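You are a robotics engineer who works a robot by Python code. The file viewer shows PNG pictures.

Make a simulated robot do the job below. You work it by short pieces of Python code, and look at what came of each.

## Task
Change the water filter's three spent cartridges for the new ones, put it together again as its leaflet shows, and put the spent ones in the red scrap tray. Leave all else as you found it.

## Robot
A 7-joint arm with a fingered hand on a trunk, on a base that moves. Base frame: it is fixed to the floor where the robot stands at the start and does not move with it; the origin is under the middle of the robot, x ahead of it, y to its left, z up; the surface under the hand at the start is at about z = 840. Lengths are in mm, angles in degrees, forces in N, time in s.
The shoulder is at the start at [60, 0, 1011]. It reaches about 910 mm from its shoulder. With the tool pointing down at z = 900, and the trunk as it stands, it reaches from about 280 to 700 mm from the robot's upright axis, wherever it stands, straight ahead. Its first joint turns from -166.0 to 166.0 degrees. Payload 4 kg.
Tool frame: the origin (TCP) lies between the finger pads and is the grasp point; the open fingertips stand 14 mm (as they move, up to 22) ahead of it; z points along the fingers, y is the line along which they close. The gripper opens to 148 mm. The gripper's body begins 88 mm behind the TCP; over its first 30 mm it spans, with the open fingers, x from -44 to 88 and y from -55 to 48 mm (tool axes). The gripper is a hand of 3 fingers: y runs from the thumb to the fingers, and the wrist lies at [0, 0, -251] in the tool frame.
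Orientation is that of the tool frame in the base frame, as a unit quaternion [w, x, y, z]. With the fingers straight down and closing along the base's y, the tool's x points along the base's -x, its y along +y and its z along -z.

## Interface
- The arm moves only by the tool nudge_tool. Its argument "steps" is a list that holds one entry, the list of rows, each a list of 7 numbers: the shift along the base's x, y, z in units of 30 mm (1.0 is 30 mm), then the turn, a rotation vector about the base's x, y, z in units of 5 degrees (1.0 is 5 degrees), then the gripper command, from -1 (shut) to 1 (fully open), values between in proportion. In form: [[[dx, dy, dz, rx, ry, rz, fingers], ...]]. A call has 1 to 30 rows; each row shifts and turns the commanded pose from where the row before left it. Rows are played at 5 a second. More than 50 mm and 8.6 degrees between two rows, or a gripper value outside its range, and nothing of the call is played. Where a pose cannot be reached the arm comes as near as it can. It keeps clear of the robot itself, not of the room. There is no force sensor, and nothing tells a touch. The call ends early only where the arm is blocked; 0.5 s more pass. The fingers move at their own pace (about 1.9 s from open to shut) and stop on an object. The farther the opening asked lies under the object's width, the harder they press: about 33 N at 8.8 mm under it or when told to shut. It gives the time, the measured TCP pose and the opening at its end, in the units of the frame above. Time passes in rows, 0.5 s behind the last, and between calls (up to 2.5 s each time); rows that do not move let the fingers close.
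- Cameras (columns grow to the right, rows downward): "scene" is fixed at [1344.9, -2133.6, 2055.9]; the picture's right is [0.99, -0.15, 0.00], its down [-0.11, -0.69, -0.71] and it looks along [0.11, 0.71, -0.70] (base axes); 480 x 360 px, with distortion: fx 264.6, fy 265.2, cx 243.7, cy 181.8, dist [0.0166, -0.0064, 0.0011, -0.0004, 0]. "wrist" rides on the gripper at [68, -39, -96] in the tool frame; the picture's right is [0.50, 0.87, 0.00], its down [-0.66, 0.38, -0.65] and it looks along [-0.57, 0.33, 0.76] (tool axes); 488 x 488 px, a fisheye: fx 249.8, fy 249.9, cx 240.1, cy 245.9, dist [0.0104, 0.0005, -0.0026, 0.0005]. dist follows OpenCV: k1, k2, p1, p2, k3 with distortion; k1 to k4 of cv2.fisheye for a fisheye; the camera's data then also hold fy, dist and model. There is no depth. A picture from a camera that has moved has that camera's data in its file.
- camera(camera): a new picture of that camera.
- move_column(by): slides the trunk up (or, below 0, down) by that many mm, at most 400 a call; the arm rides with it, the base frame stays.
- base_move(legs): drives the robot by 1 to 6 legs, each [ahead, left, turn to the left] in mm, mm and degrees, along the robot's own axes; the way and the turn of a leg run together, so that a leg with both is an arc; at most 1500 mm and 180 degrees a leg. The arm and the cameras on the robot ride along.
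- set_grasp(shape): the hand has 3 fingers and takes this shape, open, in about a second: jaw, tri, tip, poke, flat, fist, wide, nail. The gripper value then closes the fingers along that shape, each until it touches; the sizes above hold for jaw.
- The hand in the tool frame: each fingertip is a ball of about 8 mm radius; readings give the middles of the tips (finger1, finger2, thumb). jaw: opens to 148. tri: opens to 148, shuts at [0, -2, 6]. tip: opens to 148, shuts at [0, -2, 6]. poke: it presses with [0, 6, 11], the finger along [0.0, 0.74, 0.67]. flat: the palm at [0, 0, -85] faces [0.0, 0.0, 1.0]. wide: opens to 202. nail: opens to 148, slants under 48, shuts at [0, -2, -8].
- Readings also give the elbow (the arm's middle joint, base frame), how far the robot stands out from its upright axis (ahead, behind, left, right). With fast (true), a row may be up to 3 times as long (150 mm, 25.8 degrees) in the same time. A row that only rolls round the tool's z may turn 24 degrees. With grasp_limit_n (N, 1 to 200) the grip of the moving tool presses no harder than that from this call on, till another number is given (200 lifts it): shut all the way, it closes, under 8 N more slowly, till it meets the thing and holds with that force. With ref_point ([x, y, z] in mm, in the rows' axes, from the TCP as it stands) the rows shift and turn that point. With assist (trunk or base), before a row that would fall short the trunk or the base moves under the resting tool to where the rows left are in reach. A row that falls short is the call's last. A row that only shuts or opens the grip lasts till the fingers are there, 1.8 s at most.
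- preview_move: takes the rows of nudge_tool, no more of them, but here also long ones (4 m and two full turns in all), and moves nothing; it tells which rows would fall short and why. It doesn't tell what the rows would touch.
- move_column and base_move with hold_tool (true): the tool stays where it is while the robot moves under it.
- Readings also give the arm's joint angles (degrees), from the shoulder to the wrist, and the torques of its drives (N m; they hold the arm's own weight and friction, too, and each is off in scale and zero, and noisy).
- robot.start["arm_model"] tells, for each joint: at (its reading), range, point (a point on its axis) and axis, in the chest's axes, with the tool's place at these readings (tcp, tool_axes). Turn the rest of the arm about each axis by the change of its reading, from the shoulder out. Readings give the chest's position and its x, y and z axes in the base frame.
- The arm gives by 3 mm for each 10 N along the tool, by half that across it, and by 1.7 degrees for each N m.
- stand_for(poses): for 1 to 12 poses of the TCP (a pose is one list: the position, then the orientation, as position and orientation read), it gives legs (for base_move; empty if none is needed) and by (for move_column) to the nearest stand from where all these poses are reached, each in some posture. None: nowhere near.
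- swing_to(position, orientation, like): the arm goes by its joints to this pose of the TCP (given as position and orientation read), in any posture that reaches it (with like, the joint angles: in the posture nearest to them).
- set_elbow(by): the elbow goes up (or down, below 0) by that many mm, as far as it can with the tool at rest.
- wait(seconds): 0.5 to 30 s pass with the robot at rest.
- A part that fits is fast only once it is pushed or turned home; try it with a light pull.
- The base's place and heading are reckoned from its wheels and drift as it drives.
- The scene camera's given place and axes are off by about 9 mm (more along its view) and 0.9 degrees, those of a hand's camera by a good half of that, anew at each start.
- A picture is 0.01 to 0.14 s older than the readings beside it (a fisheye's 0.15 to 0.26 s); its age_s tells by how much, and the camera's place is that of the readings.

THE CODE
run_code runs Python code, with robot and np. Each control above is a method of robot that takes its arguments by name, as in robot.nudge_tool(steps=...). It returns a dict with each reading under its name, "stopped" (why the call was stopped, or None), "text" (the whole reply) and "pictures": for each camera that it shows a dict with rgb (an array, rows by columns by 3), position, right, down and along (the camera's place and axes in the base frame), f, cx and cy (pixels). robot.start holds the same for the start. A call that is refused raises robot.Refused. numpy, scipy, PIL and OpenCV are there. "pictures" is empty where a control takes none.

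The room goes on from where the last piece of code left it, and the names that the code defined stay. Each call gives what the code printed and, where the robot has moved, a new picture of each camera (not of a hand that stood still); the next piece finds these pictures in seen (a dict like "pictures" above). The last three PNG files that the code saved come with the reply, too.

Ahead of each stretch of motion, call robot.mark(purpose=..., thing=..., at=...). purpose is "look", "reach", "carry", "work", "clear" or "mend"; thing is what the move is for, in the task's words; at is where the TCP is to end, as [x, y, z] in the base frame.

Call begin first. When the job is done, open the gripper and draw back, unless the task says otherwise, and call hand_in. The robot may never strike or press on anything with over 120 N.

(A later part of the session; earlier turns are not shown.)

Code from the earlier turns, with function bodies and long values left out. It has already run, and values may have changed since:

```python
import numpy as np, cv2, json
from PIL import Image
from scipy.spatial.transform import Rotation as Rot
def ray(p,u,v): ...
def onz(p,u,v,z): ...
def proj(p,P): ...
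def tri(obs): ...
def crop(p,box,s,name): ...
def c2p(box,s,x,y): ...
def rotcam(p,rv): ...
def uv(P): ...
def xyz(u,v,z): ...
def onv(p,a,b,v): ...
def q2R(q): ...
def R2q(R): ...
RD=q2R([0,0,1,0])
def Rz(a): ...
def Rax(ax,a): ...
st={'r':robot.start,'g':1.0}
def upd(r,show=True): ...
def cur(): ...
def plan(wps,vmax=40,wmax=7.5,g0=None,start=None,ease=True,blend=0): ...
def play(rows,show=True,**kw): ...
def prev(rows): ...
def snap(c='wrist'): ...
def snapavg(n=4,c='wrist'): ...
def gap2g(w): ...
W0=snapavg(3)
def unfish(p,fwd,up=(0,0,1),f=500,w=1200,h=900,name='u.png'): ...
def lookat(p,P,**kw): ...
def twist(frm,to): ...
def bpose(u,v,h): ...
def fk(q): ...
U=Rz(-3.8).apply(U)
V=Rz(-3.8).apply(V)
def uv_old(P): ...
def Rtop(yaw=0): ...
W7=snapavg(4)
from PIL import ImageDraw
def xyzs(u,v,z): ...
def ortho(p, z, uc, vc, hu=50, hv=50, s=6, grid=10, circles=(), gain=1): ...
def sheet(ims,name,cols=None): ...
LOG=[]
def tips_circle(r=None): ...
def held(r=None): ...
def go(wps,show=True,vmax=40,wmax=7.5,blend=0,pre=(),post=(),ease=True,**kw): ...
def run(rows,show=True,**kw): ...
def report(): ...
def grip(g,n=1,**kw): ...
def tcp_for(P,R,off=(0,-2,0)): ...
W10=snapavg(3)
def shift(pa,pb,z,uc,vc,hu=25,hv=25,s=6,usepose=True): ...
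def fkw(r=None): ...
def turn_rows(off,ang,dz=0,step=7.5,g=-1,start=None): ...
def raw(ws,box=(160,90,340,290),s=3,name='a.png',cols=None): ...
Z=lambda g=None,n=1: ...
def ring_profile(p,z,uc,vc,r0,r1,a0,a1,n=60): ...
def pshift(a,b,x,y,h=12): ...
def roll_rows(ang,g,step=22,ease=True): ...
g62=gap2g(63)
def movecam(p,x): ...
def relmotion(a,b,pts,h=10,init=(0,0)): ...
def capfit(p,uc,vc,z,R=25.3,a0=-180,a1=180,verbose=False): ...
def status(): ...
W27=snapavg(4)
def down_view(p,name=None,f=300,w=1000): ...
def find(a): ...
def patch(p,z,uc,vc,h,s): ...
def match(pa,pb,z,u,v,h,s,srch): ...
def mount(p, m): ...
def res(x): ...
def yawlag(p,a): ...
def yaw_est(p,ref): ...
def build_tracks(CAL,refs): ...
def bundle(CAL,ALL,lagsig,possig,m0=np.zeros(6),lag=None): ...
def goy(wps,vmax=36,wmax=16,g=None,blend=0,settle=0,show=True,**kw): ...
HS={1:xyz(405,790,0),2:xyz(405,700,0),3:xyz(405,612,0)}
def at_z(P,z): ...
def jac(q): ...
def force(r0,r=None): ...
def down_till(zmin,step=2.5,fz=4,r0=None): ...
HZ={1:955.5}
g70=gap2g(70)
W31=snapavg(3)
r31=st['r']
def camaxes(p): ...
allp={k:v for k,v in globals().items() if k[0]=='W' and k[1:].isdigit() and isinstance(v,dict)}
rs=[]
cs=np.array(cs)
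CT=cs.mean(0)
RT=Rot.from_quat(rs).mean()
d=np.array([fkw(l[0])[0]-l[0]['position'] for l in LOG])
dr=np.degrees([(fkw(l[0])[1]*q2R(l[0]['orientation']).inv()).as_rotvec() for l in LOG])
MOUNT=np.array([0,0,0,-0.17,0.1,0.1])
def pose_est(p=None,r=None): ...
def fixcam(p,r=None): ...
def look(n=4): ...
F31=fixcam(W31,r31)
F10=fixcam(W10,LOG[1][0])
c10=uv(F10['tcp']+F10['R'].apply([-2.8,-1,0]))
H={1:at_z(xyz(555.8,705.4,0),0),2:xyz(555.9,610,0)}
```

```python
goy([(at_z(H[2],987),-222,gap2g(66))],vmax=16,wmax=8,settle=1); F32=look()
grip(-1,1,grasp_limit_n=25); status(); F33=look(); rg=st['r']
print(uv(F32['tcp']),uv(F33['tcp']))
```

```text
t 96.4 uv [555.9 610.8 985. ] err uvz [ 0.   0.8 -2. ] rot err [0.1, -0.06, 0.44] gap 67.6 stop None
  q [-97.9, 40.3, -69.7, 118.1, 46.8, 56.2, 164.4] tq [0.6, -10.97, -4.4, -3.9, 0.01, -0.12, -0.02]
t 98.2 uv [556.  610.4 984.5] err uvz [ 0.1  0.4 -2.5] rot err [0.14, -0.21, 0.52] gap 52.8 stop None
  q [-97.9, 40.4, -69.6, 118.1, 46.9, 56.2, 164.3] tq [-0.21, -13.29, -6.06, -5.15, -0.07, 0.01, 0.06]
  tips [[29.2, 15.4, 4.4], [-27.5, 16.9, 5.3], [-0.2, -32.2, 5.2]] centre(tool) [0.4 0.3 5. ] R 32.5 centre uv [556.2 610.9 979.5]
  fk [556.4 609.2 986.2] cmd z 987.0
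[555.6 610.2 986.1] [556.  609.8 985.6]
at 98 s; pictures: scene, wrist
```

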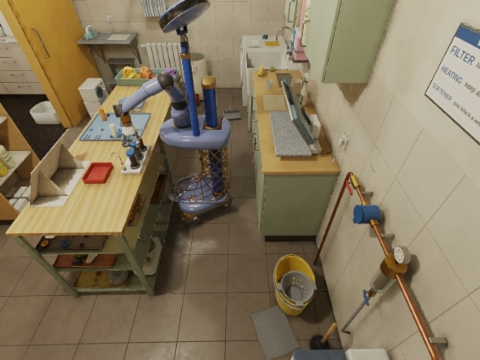

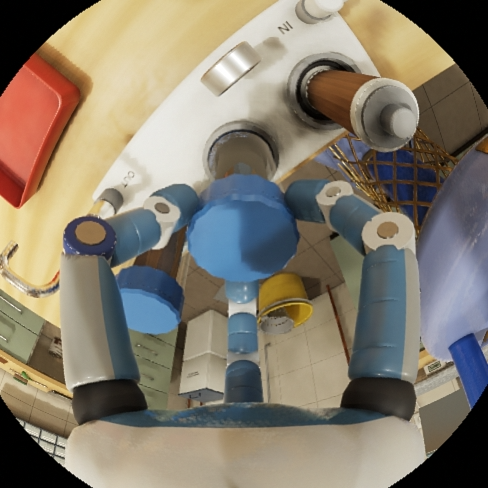

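```python
def rollback(yaw,g=g62,close=-1,dz=0):
    rows=[[0,0,0,0,0,0,g]]
    rr=roll_rows(yaw-st['yaw'],g,step=23.5)
    if dz: rows.append([0,0,dz/30,0,0,0,g])
    rows+=rr+[[0,0,0,0,0,0,g]]+([[0,0,0,0,0,0,close]] if close is not None else []); st['yaw']=yaw
    return run(rows,False)
def brief(tag=''):
    r=st['r']; c,Rr=tips_circle(); print(tag,'t',r['time'],'fk',uv(fkw()[0]),'cmd',uv(st['cmd'][0]),'tips c',c,'R',round(Rr,1),'j7',r['joint angles'][6],'tq',r['joint torques'],r['stopped'])
robot.mark(purpose="work",thing="second housing",at=[float(x) for x in at_z(H[2],993)])
c=H[2]
goy([(at_z(c,985),-212),(at_z(c,985.2),-190)],wmax=8,show=False); brief('30')
goy([(at_z(c,987.5),146)],wmax=22,show=False); brief('s1')
rollback(-222); brief('rg')
goy([(at_z(c,989.3),146)],wmax=22,show=False,settle=2); brief('s2'); F34=look()
```

```text
30 t 99.6 fk [556.5 609.1 985.7] cmd [555.9 610.  985.2] tips c [0.8 0.5 5.3] R 32.7 j7 138.0 tq [1.31, -10.94, -4.83, -5.1, -0.26, -0.86, -0.09] None
s1 t 103.3 fk [556.6 608.8 986.5] cmd [555.9 610.  987.5] tips c [1.7 0.6 5.4] R 32.9 j7 -157.8 tq [1.35, -11.85, 0.21, -3.99, -0.42, 0.43, -0.01] None
rg t 109.2 fk [555.5 608.9 986.4] cmd [555.9 610.  987.5] tips c [0.5 0.7 5.1] R 32.9 j7 164.7 tq [0.38, -11.51, -4.28, -4.17, -0.01, 0.23, 0.0] None
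s2 t 113.3 fk [554.6 608.9 988.3] cmd [555.9 610.  989.3] tips c [0.3 2.3 5. ] R 32.0 j7 -158.6 tq [-0.76, -13.2, 1.85, -4.35, 0.33, 0.26, 0.03] None
at 113 s; pictures: scene, wrist
```

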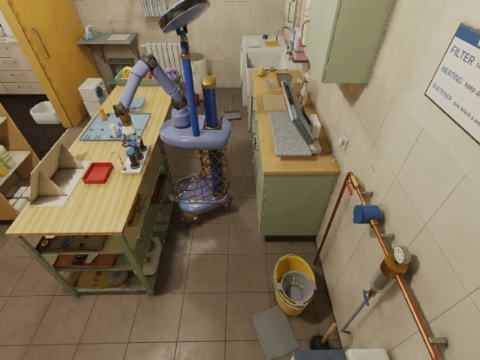

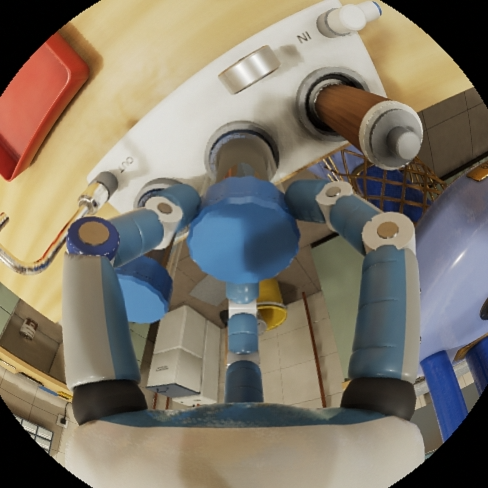

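```python
sheet([ortho(F33,866,530,615,90,160,3.5,circles=[(555.8,705.4,31),(555.9,610,31)]),ortho(F34,866,530,615,90,160,3.5,circles=[(555.8,705.4,31),(555.9,610,31)])],'a.png',1)
```

```text
at 113 s; pictures: a.png
```

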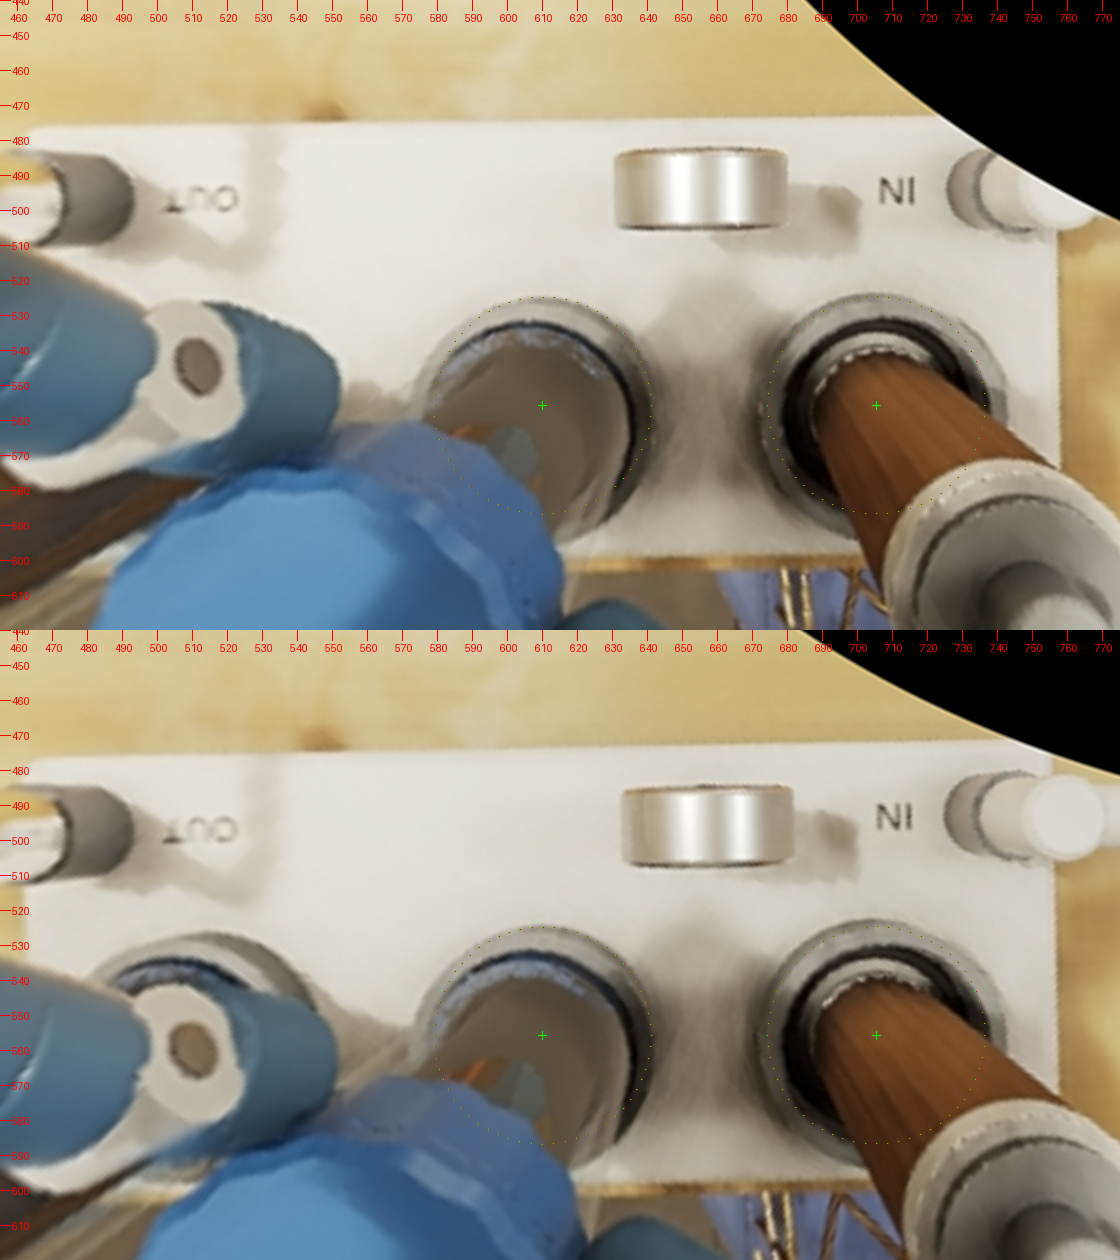

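```python
rollback(-222); brief('rg')
goy([(at_z(c,993),152)],wmax=22,show=False,settle=1); brief('s3'); r0=st['r']
goy([(at_z(c,996.5),None)],show=False,settle=1); brief('pull'); print(force(r0))
```

```text
rg t 119.3 fk [555.6 610.2 989.5] cmd [555.9 610.  989.3] tips c [0.8 0.3 4.8] R 32.4 j7 165.5 tq [0.71, -11.13, -4.55, -4.18, -0.17, 0.16, 0.0] None
s3 t 123.5 fk [555.2 609.6 993. ] cmd [555.9 610.  993. ] tips c [1.3 2.  5.4] R 32.3 j7 -164.3 tq [0.01, -12.45, 0.44, -4.59, 0.0, 0.09, 0.05] None
pull t 124.0 fk [555.1 610.6 996.6] cmd [555.9 610.  996.5] tips c [1.3 2.  5.4] R 32.3 j7 -164.3 tq [0.33, -12.5, 0.62, -5.09, -0.09, 0.05, 0.04] None
(array([ 1. ,  0.6, -0.5]), array([-0.2,  0.1, -0. ]))
at 124 s; pictures: scene, wrist
```

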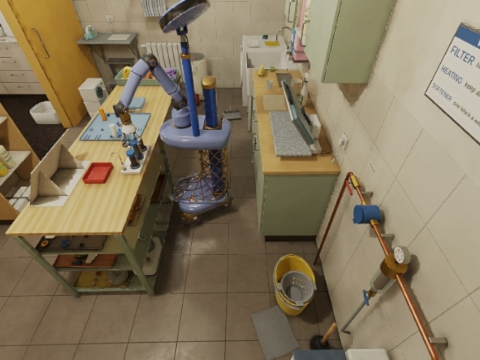

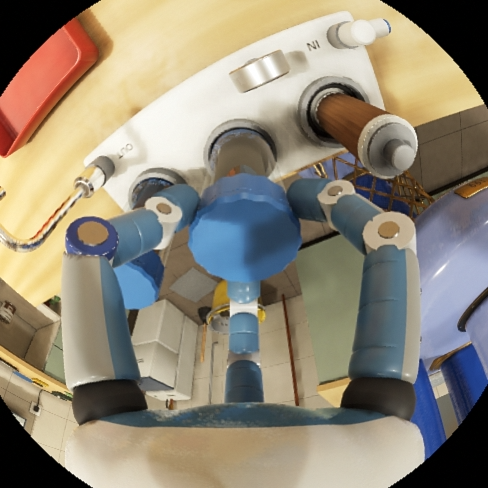

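```python
robot.mark(purpose="carry",thing="second housing",at=[float(x) for x in at_z(HS[2],953)])
goy([(at_z(c,1010),None,None,10),(at_z(c,1128),None,None,28)],show=False,settle=1); F35=look()
goy([(at_z(HS[2]+20*U,1105),10),(at_z(HS[2],1040),-20),(at_z(HS[2],959),-30,None,24)],blend=1.0,show=False,settle=2); brief('hover')
down_till(947,3); F36=look()
raw([F35,F36],s=4)
```

```text
hover t 130.4 fk [404.  699.8 958.5] cmd [405. 700. 959.] tips c [1.3 2.1 5.6] R 32.3 j7 -17.4 tq [0.56, -16.87, -1.04, -5.1, -0.04, 0.04, -0.02] None
  cmd 956.0 fk [404.  700.1 955.5] F [1.7 1.  1.8] M [-0.14, 0.32, 0.0]
  cmd 953.0 fk [403.8 698.4 952.9] F [1.1 1.  3.8] M [-0.06, 0.2, 0.01]
  cmd 950.0 fk [403.1 699.9 952. ] F [-1.   1.7  8. ] M [-0.02, -0.27, 0.02]
at 132 s; pictures: scene, wrist, a.png
```

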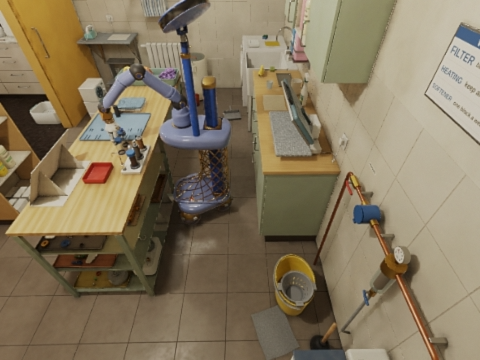

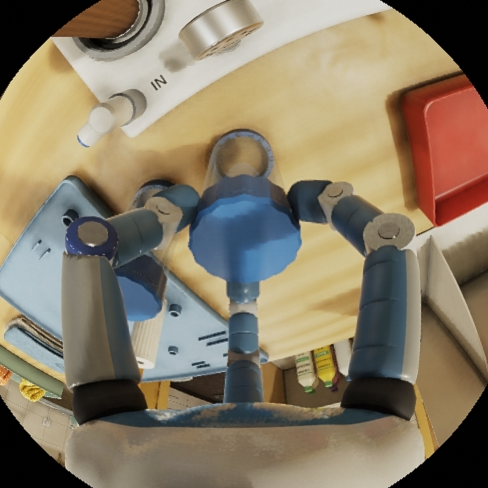

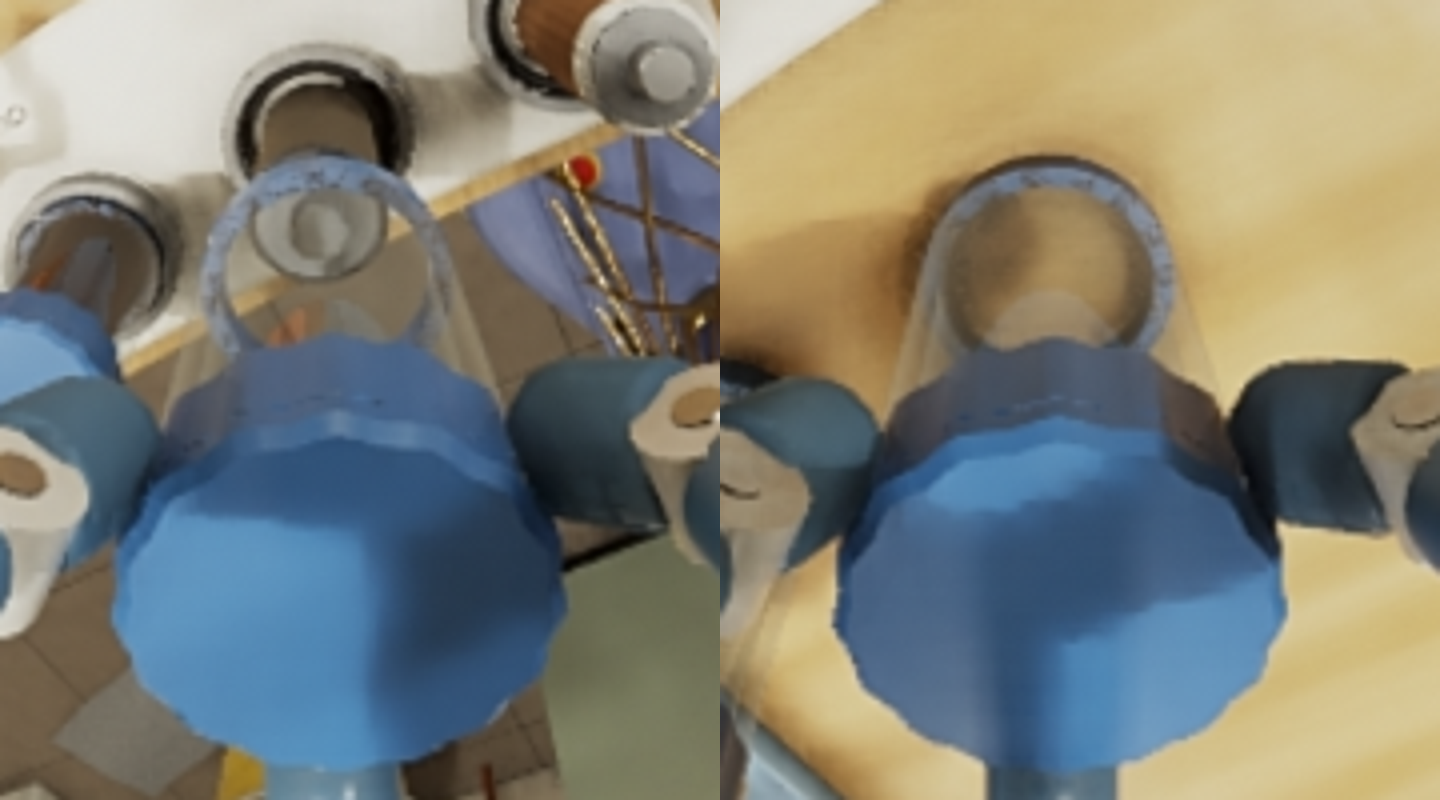

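```python
HZ[2]=953
def side(p,v,uc,zc,hu=70,hz=90,s=4):
    us=uc+(np.arange(int(2*hu*s))+.5)/s-hu; zs=zc-((np.arange(int(2*hz*s))+.5)/s-hz)
    UU,ZZ=np.meshgrid(us,zs); P=xyzs(UU,np.full_like(UU,v),0); P[...,2]=ZZ; m=proj(p,P.reshape(-1,3)).reshape(*UU.shape,2).astype(np.float32)
    im=Image.fromarray(np.clip(cv2.remap(p['rgb'].astype(np.float32),m[...,0],m[...,1],cv2.INTER_CUBIC),0,255).astype(np.uint8)); d=ImageDraw.Draw(im)
    for z in np.arange(np.ceil((zc-hz)/10)*10,zc+hz,10): y=(zc+hz-z)*s; d.line([(0,y),(10,y)],fill='red'); d.text((12,y-5),'%d'%z,fill='red')
    for u in np.arange(np.ceil((uc-hu)/10)*10,uc+hu,10): x=(u-uc+hu)*s; d.line([(x,0),(x,10)],fill='red'); d.text((x-8,12),'%d'%u,fill='red')
    return im
sheet([side(p,479,480,940) for p in (F31,F35,W7)],'a.png')
sheet([ortho(F35,866,520,520,70,70,6)],'b.png')
# finger envelope from the raw picture: points on finger1's outer edge, in its own plane
Tc=dict(F33); Tc['position']=CT; Tc['right'],Tc['down'],Tc['along']=RT.as_matrix().T
e=np.array([np.cos(np.radians(30)),np.sin(np.radians(30)),0]); n=np.array([.5,-.866,0])
def fin(x,y,off):
    o,d=ray(Tc,x,y); P=o+d*(off-o@n)/(d@n); return np.array([P@e,P[2]])
print('hub1',fin(334,193,9),'hub2',fin(387,231,11),'outer',[fin(*a,0) for a in [(300,179),(330,181),(350,190),(372,210),(400,212),(414,230),(415,280)]])
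raw([F33],box=(270,160,440,300),s=6,name='c.png')
```

```text
hub1 [ 49.1 -10.9] hub2 [ 57.3 -43.6] outer [array([38.6, 28.4]), array([52.2, 13.4]), array([57.9, -0.8]), array([ 60.7, -19.5]), array([ 69.8, -27.1]), array([ 69.8, -38.2]), array([ 60.2, -56.6])]
at 132 s; pictures: a.png, b.png, c.png
```

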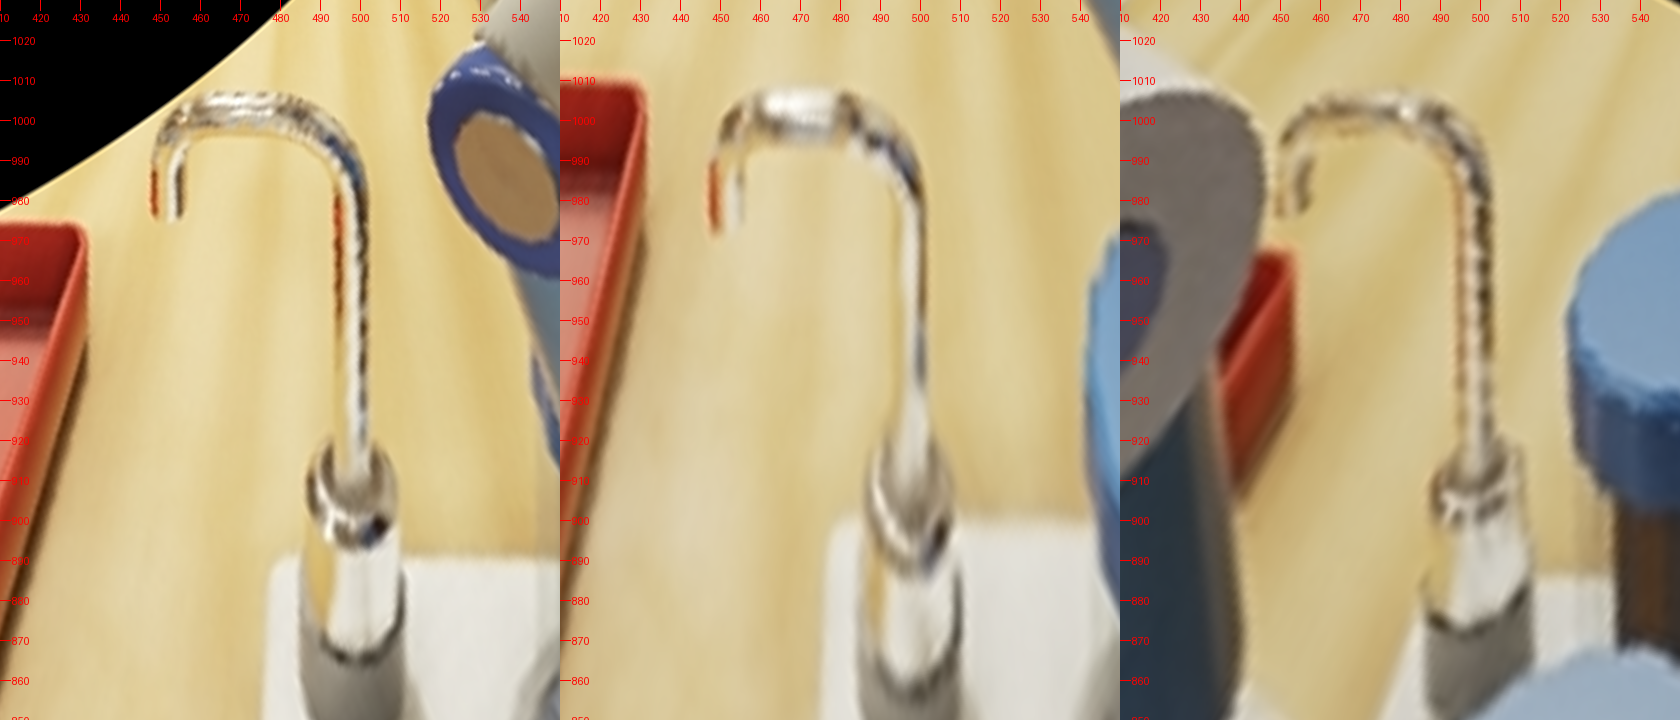

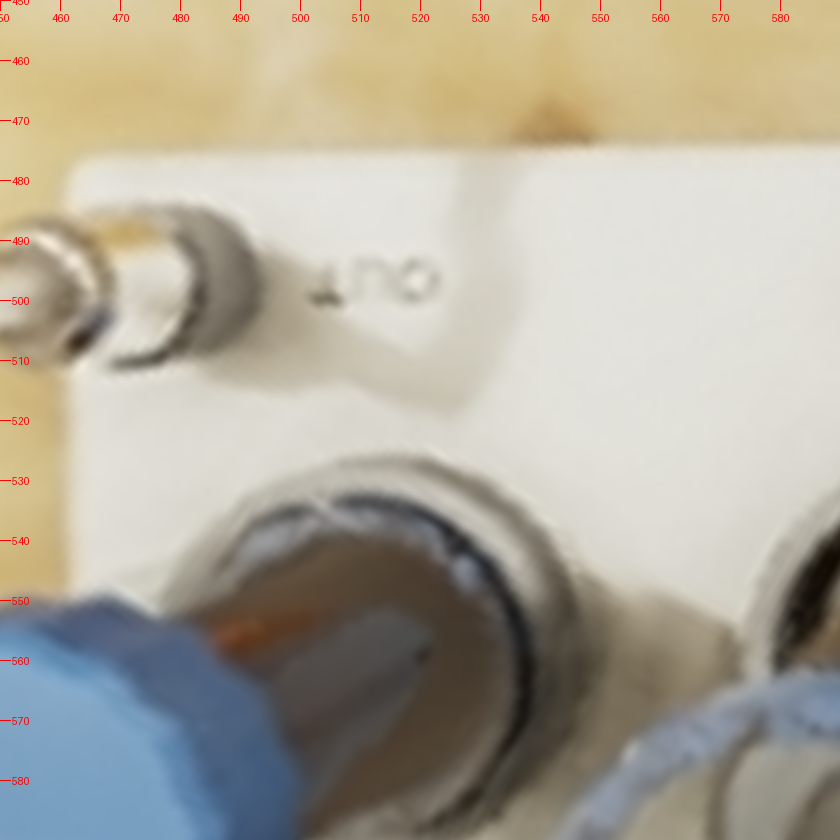

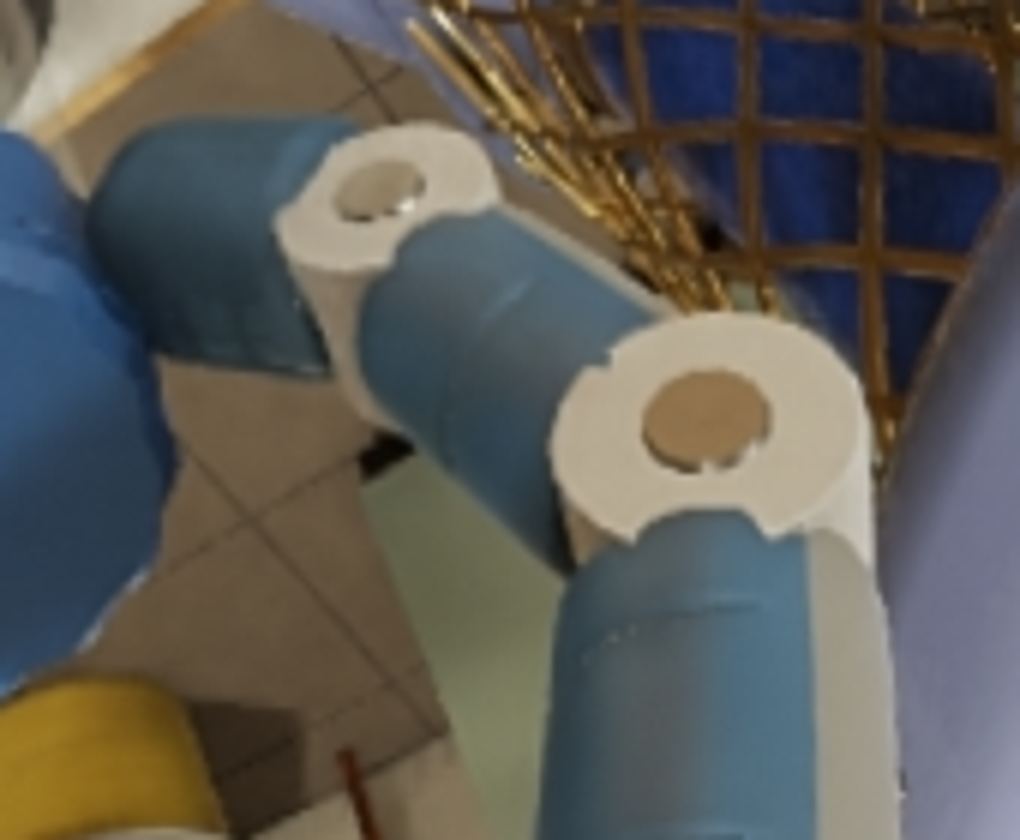

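```python
robot.mark(purpose="clear",thing="second housing",at=[float(x) for x in at_z(HS[2],1000)])
run([[0,0,2/30,0,0,0,-1],[0,0,0,0,0,0,g70]],False)
robot.mark(purpose="reach",thing="third housing",at=[float(x) for x in xyz(557,515,987)])
goy([(at_z(HS[2],1040),-45,None,25),(xyz(557,515,1035),-205,gap2g(66))],blend=1.2,settle=3); F37=look()
sheet([ortho(F37,991.3,557,515,40,40,9,circles=[(557,515,26.7)])],'a.png'); print(uv(F37['tcp']))
```

```text
t 137.2 uv [ 556.5  513.9 1035. ] err uvz [-0.5 -1.1  0. ] rot err [-0.28, 0.23, 0.04] gap 67.0 stop None
  q [-93.2, 36.4, -56.4, 99.7, 34.0, 62.4, 170.2] tq [0.6, -14.23, -3.9, -5.0, -0.09, -0.03, 0.0]
[ 556.2  513.2 1034.2]
at 137 s; pictures: scene, wrist, a.png
```

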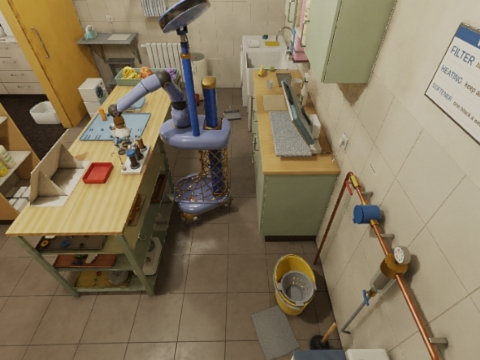

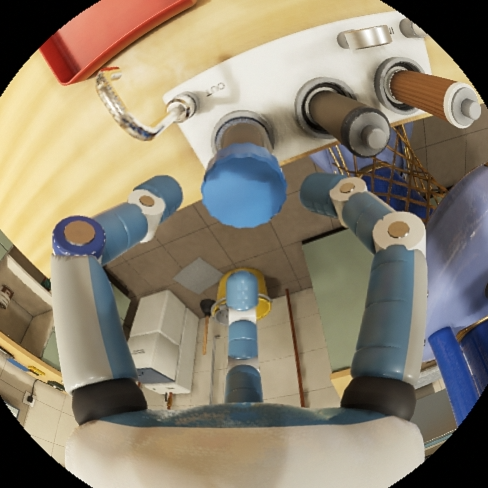

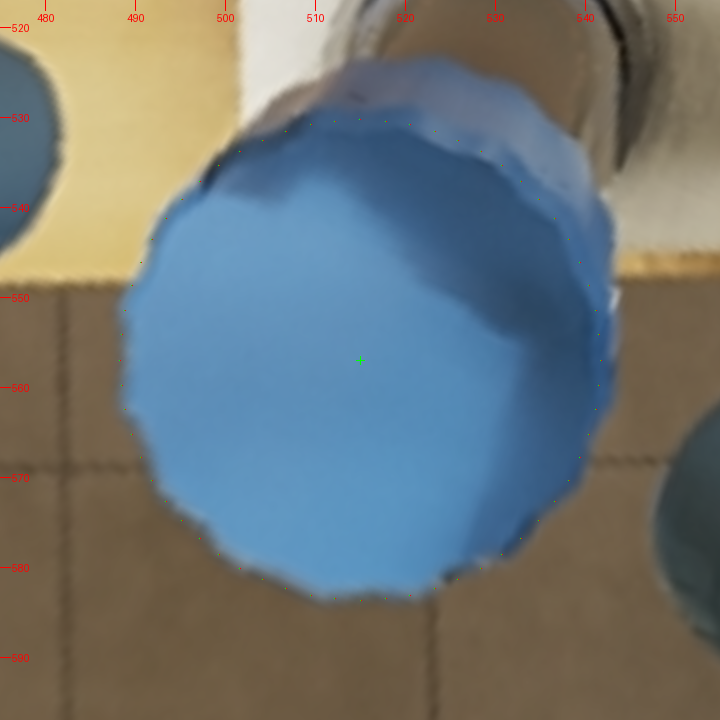

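```python
H[3]=xyz(556.2,515.4,0); c=H[3]
goy([(at_z(c,987),-210,gap2g(64))],vmax=18,wmax=8,settle=1); F38=look()
grip(-1,1,grasp_limit_n=25,show=False); brief('grip')
robot.mark(purpose="work",thing="third housing",at=[float(x) for x in at_z(c,993)])
goy([(at_z(c,985),-200),(at_z(c,985.2),-178)],wmax=8,show=False); brief('30')
goy([(at_z(c,987.5),160)],wmax=22,preview=True)
```

```text
t 138.6 uv [556.3 515.6 986. ] err uvz [ 0.1  0.2 -1. ] rot err [-0.05, -0.1, 0.34] gap 63.7 stop None
  q [-94.1, 43.7, -58.7, 102.3, 43.1, 59.8, 168.3] tq [0.37, -14.2, -4.75, -4.08, -0.05, -0.09, 0.0]
grip t 139.7 fk [555.4 514.4 987.3] cmd [556.2 515.4 987. ] tips c [0.9 1.1 5.8] R 32.6 j7 168.3 tq [-0.27, -14.56, -4.23, -4.4, 0.14, 0.27, 0.01] None
30 t 141.2 fk [557.  515.2 985.5] cmd [556.2 515.4 985.2] tips c [1.5 0.6 5.8] R 32.1 j7 140.9 tq [1.87, -13.08, -5.48, -2.29, -1.06, -0.12, -0.13] None
17 rows: every row is in reach
fingertips at the last pose, as now bent (base frame): [[907.0, -667.0, 980.0], [933.0, -718.0, 981.0], [878.0, -717.0, 980.0]]
at 141 s; pictures: scene, wrist
```

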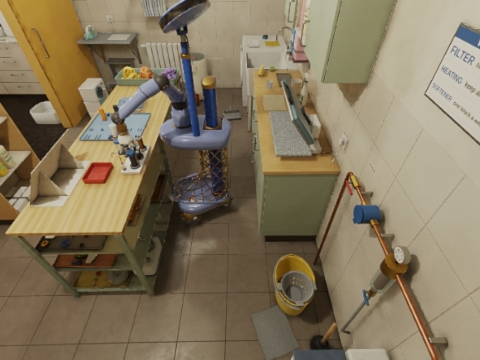

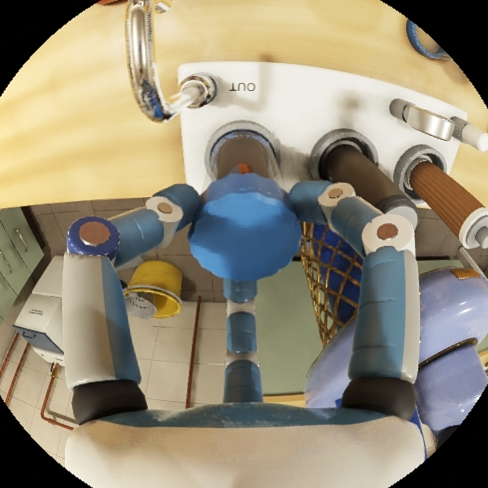

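```python
def screw(axis,z1,yaw1,off=(0,0,0),wmax=22,settle=0,g=-1,**kw):
    """turn so that the tool point off stays on the axis"""
    p=st['cmd'][0]; y0=st['yaw']; T=abs(yaw1-y0)/wmax
    if T>1.2: w=np.ones(int(np.ceil(T+1))); w[0]=w[-1]=.5
    else: w=np.ones(max(1,int(np.ceil(T))))
    rows=[]; pp=p; yp=y0
    for f in np.cumsum(w)/w.sum():
        y=y0+(yaw1-y0)*f; P=at_z(np.array(axis)-Rtop(y).apply([off[0],off[1],0]),p[2]+(z1-p[2])*f)
        rows.append([*map(float,(P-pp)/30),0,0,float(y-yp)/5,g]); pp=P; yp=y
    st['yaw']=yaw1
    if max(abs(w[5])*5 for w in rows)>8.5: kw['fast']=True
    return run(rows+Z(g,settle),False,**kw)
off=np.array([1.0,0.8,0]); ax=c+Rtop(-210).apply(off); print(uv(ax))
screw(ax,987.5,160,off); brief('s1')
def regrip(axis,yaw,z=None,g=g62):
    p=st['cmd'][0]; d=(at_z(axis,p[2] if z is None else z)-p)/30
    rows=[[0,0,0,0,0,0,g],[*map(float,d),0,0,0,g]]+roll_rows(yaw-st['yaw'],g,step=23.5)+[[0,0,0,0,0,0,g],[0,0,0,0,0,0,-1]]; st['yaw']=yaw
    return run(rows,False)
regrip(ax,-210); brief('rg')
```

```text
[556.4 516.7   0. ]
s1 t 145.0 fk [557.1 514.5 987.2] cmd [556.4 515.4 987.5] tips c [1.5 1.2 5.8] R 31.9 j7 -154.2 tq [1.88, -13.05, -0.13, -2.69, -0.61, 1.5, 0.0] None
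rg t 151.3 fk [556.3 518.1 985.8] cmd [556.4 516.7 987.5] tips c [-2.  -1.1  5.4] R 33.4 j7 167.6 tq [0.11, -14.29, -4.62, -4.39, 0.12, -0.13, 0.0] None
at 151 s; pictures: scene, wrist
```

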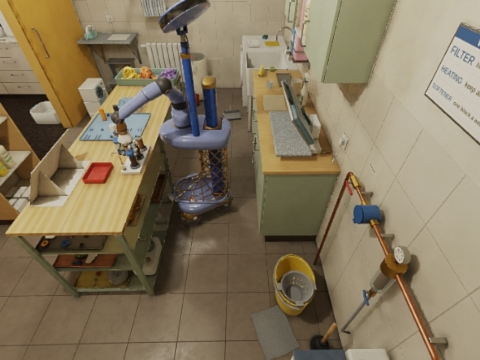

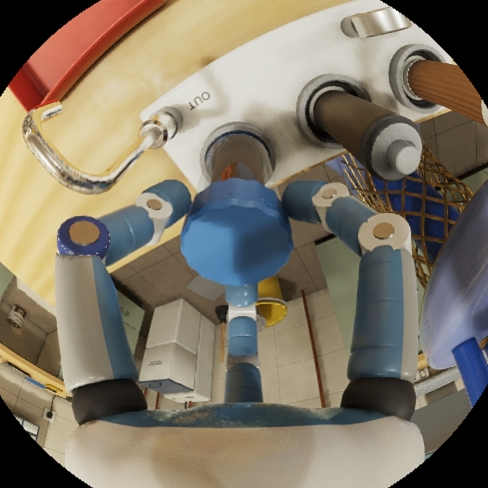

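```python
ax=xyz(556.3,515.6,0); H[3]=ax
screw(ax,989,160,(-1.5,-0.9)); brief('s2')
regrip(ax,-210); brief('rg')
off=tips_circle()[0]*0.8
screw(ax,993,163,off,settle=1); brief('s3'); r0=st['r']
goy([(at_z(st['cmd'][0],996.5),None)],show=False,settle=1); brief('pull'); print(force(r0))
```

```text
s2 t 155.3 fk [555.7 518.7 987.3] cmd [556.  517.3 989. ] tips c [-2.1 -1.8  5.2] R 32.8 j7 -155.4 tq [0.33, -14.86, 2.27, -4.74, -0.09, -0.26, 0.02] None
rg t 162.0 fk [555.  516.1 988.9] cmd [556.3 515.6 989. ] tips c [0.3 0.5 6.1] R 32.5 j7 168.7 tq [-0.68, -14.98, -4.75, -3.79, -0.28, 0.67, -0.08] None
s3 t 166.3 fk [555.2 516.6 992.4] cmd [556.2 515.1 993. ] tips c [-0.2  0.9  5.2] R 32.8 j7 -157.4 tq [-0.18, -15.79, 2.22, -5.05, -0.02, -0.04, 0.03] None
pull t 166.9 fk [555.1 516.8 995.6] cmd [556.2 515.1 996.5] tips c [-0.1  0.3  5.3] R 32.2 j7 -157.5 tq [0.28, -15.82, 2.6, -5.66, 0.0, 0.03, 0.0] None
(array([ 1. ,  0.7, -1.1]), array([-0.2,  0.3, -0. ]))
at 167 s; pictures: scene, wrist
```

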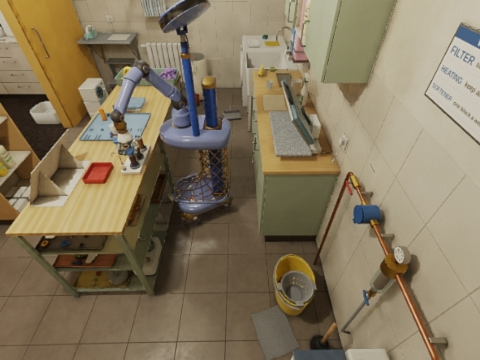

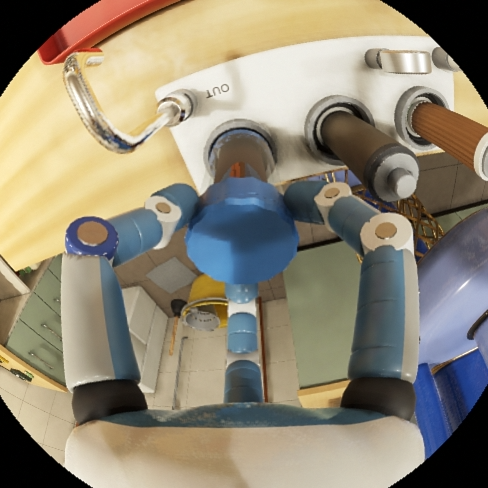

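```python
c=st['cmd'][0].copy()
robot.mark(purpose="carry",thing="third housing",at=[float(x) for x in at_z(HS[3],953)])
goy([(at_z(c,1010),None,None,10),(at_z(c,1128),None,None,28)],show=False,settle=1); F39=look()
goy([(at_z(HS[3]+15*U-10*V,1110),30),(at_z(HS[3],1040),5),(at_z(HS[3],957),0,None,24)],blend=1.0,show=False,settle=2); brief('hover')
down_till(947,2.5,3.5); F40=look()
lookat(F40,xyz(350,700,850),up=-U,f=450,name='a.png');
```

```text
hover t 173.0 fk [402.9 615.2 954.6] cmd [405. 612. 957.] tips c [-0.1  0.3  5.3] R 32.2 j7 -31.3 tq [0.39, -17.94, 0.05, -5.29, 0.02, 0.01, 0.04] None
  cmd 954.5 fk [403.5 614.4 951.7] F [-0.3 -0.2 -0.4] M [-0.01, -0.14, 0.0]
  cmd 952.0 fk [404.3 613.8 950. ] F [0.4 0.6 1.7] M [-0.27, -0.04, -0.01]
  cmd 949.5 fk [404.  614.2 949.2] F [-0.3  0.7  6.9] M [-0.22, -0.34, 0.03]
at 175 s; pictures: scene, wrist, a.png
```

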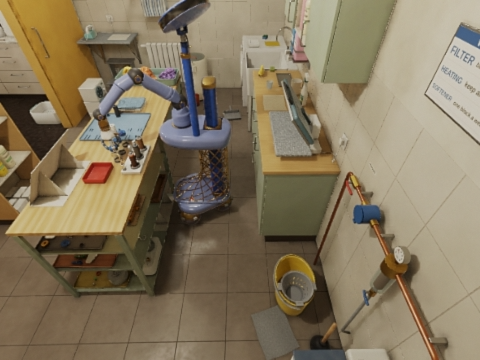

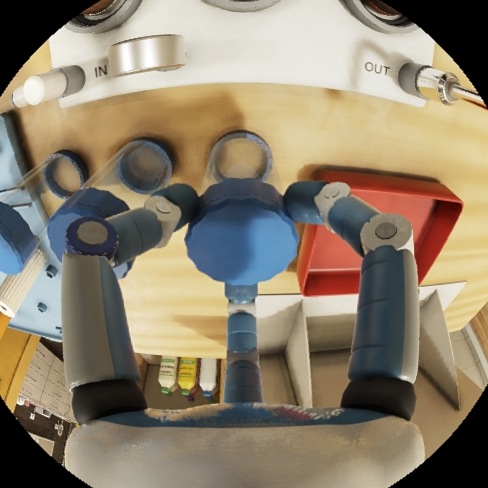

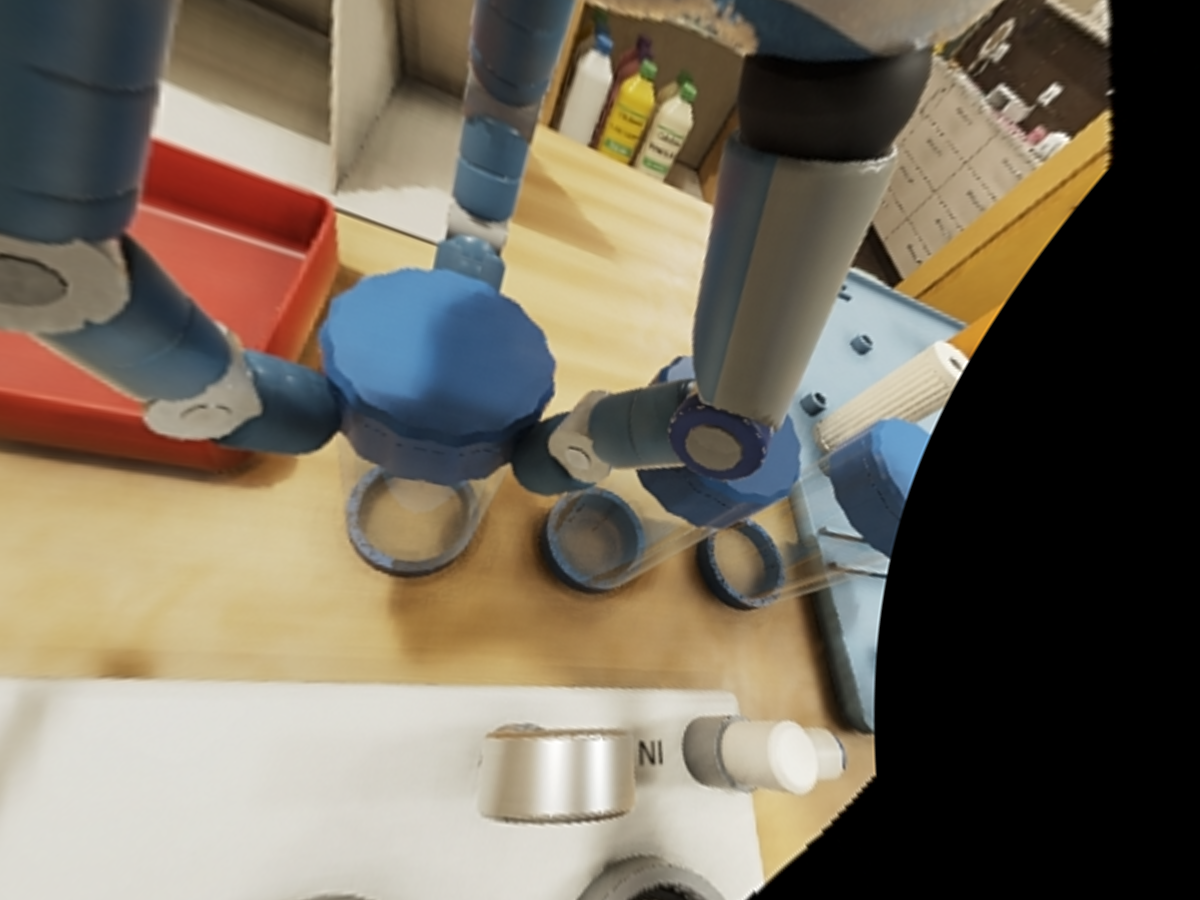

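```python
HZ[3]=951
ims=[]
for p in (F33,F34,F31,F35):
    q=lookat(p,xyz(556,705.4,968),f=2200,w=500,h=600,name=None); ims.append(Image.fromarray(q['rgb']))
for p in (F38,F37,F39):
    q=lookat(p,xyz(556,610,968),f=2200,w=500,h=600,name=None); ims.append(Image.fromarray(q['rgb']))
sheet(ims,'a.png',4)
sheet([ortho(p,980,556,705.4,25,25,9,circles=[(555.8,705.4,7)]) for p in (F33,F34,F31,F35)]+[ortho(p,980,556,610,25,25,9,circles=[(555.9,610,7)]) for p in (F38,F37,F39)],'b.png',4)
for p in (F33,F34,F31,F35,F38,F37,F39): print(uv(p['position']))
```

```text
[ 497.   661.2 1082.3]
[ 489.6  652.6 1084.9]
[ 482.6  642.4 1125. ]
[ 485.2  648.6 1223.7]
[ 487.5  553.3 1083.4]
[ 485.6  546.5 1131. ]
[ 480.8  539.7 1222.5]
at 175 s; pictures: a.png, b.png
```

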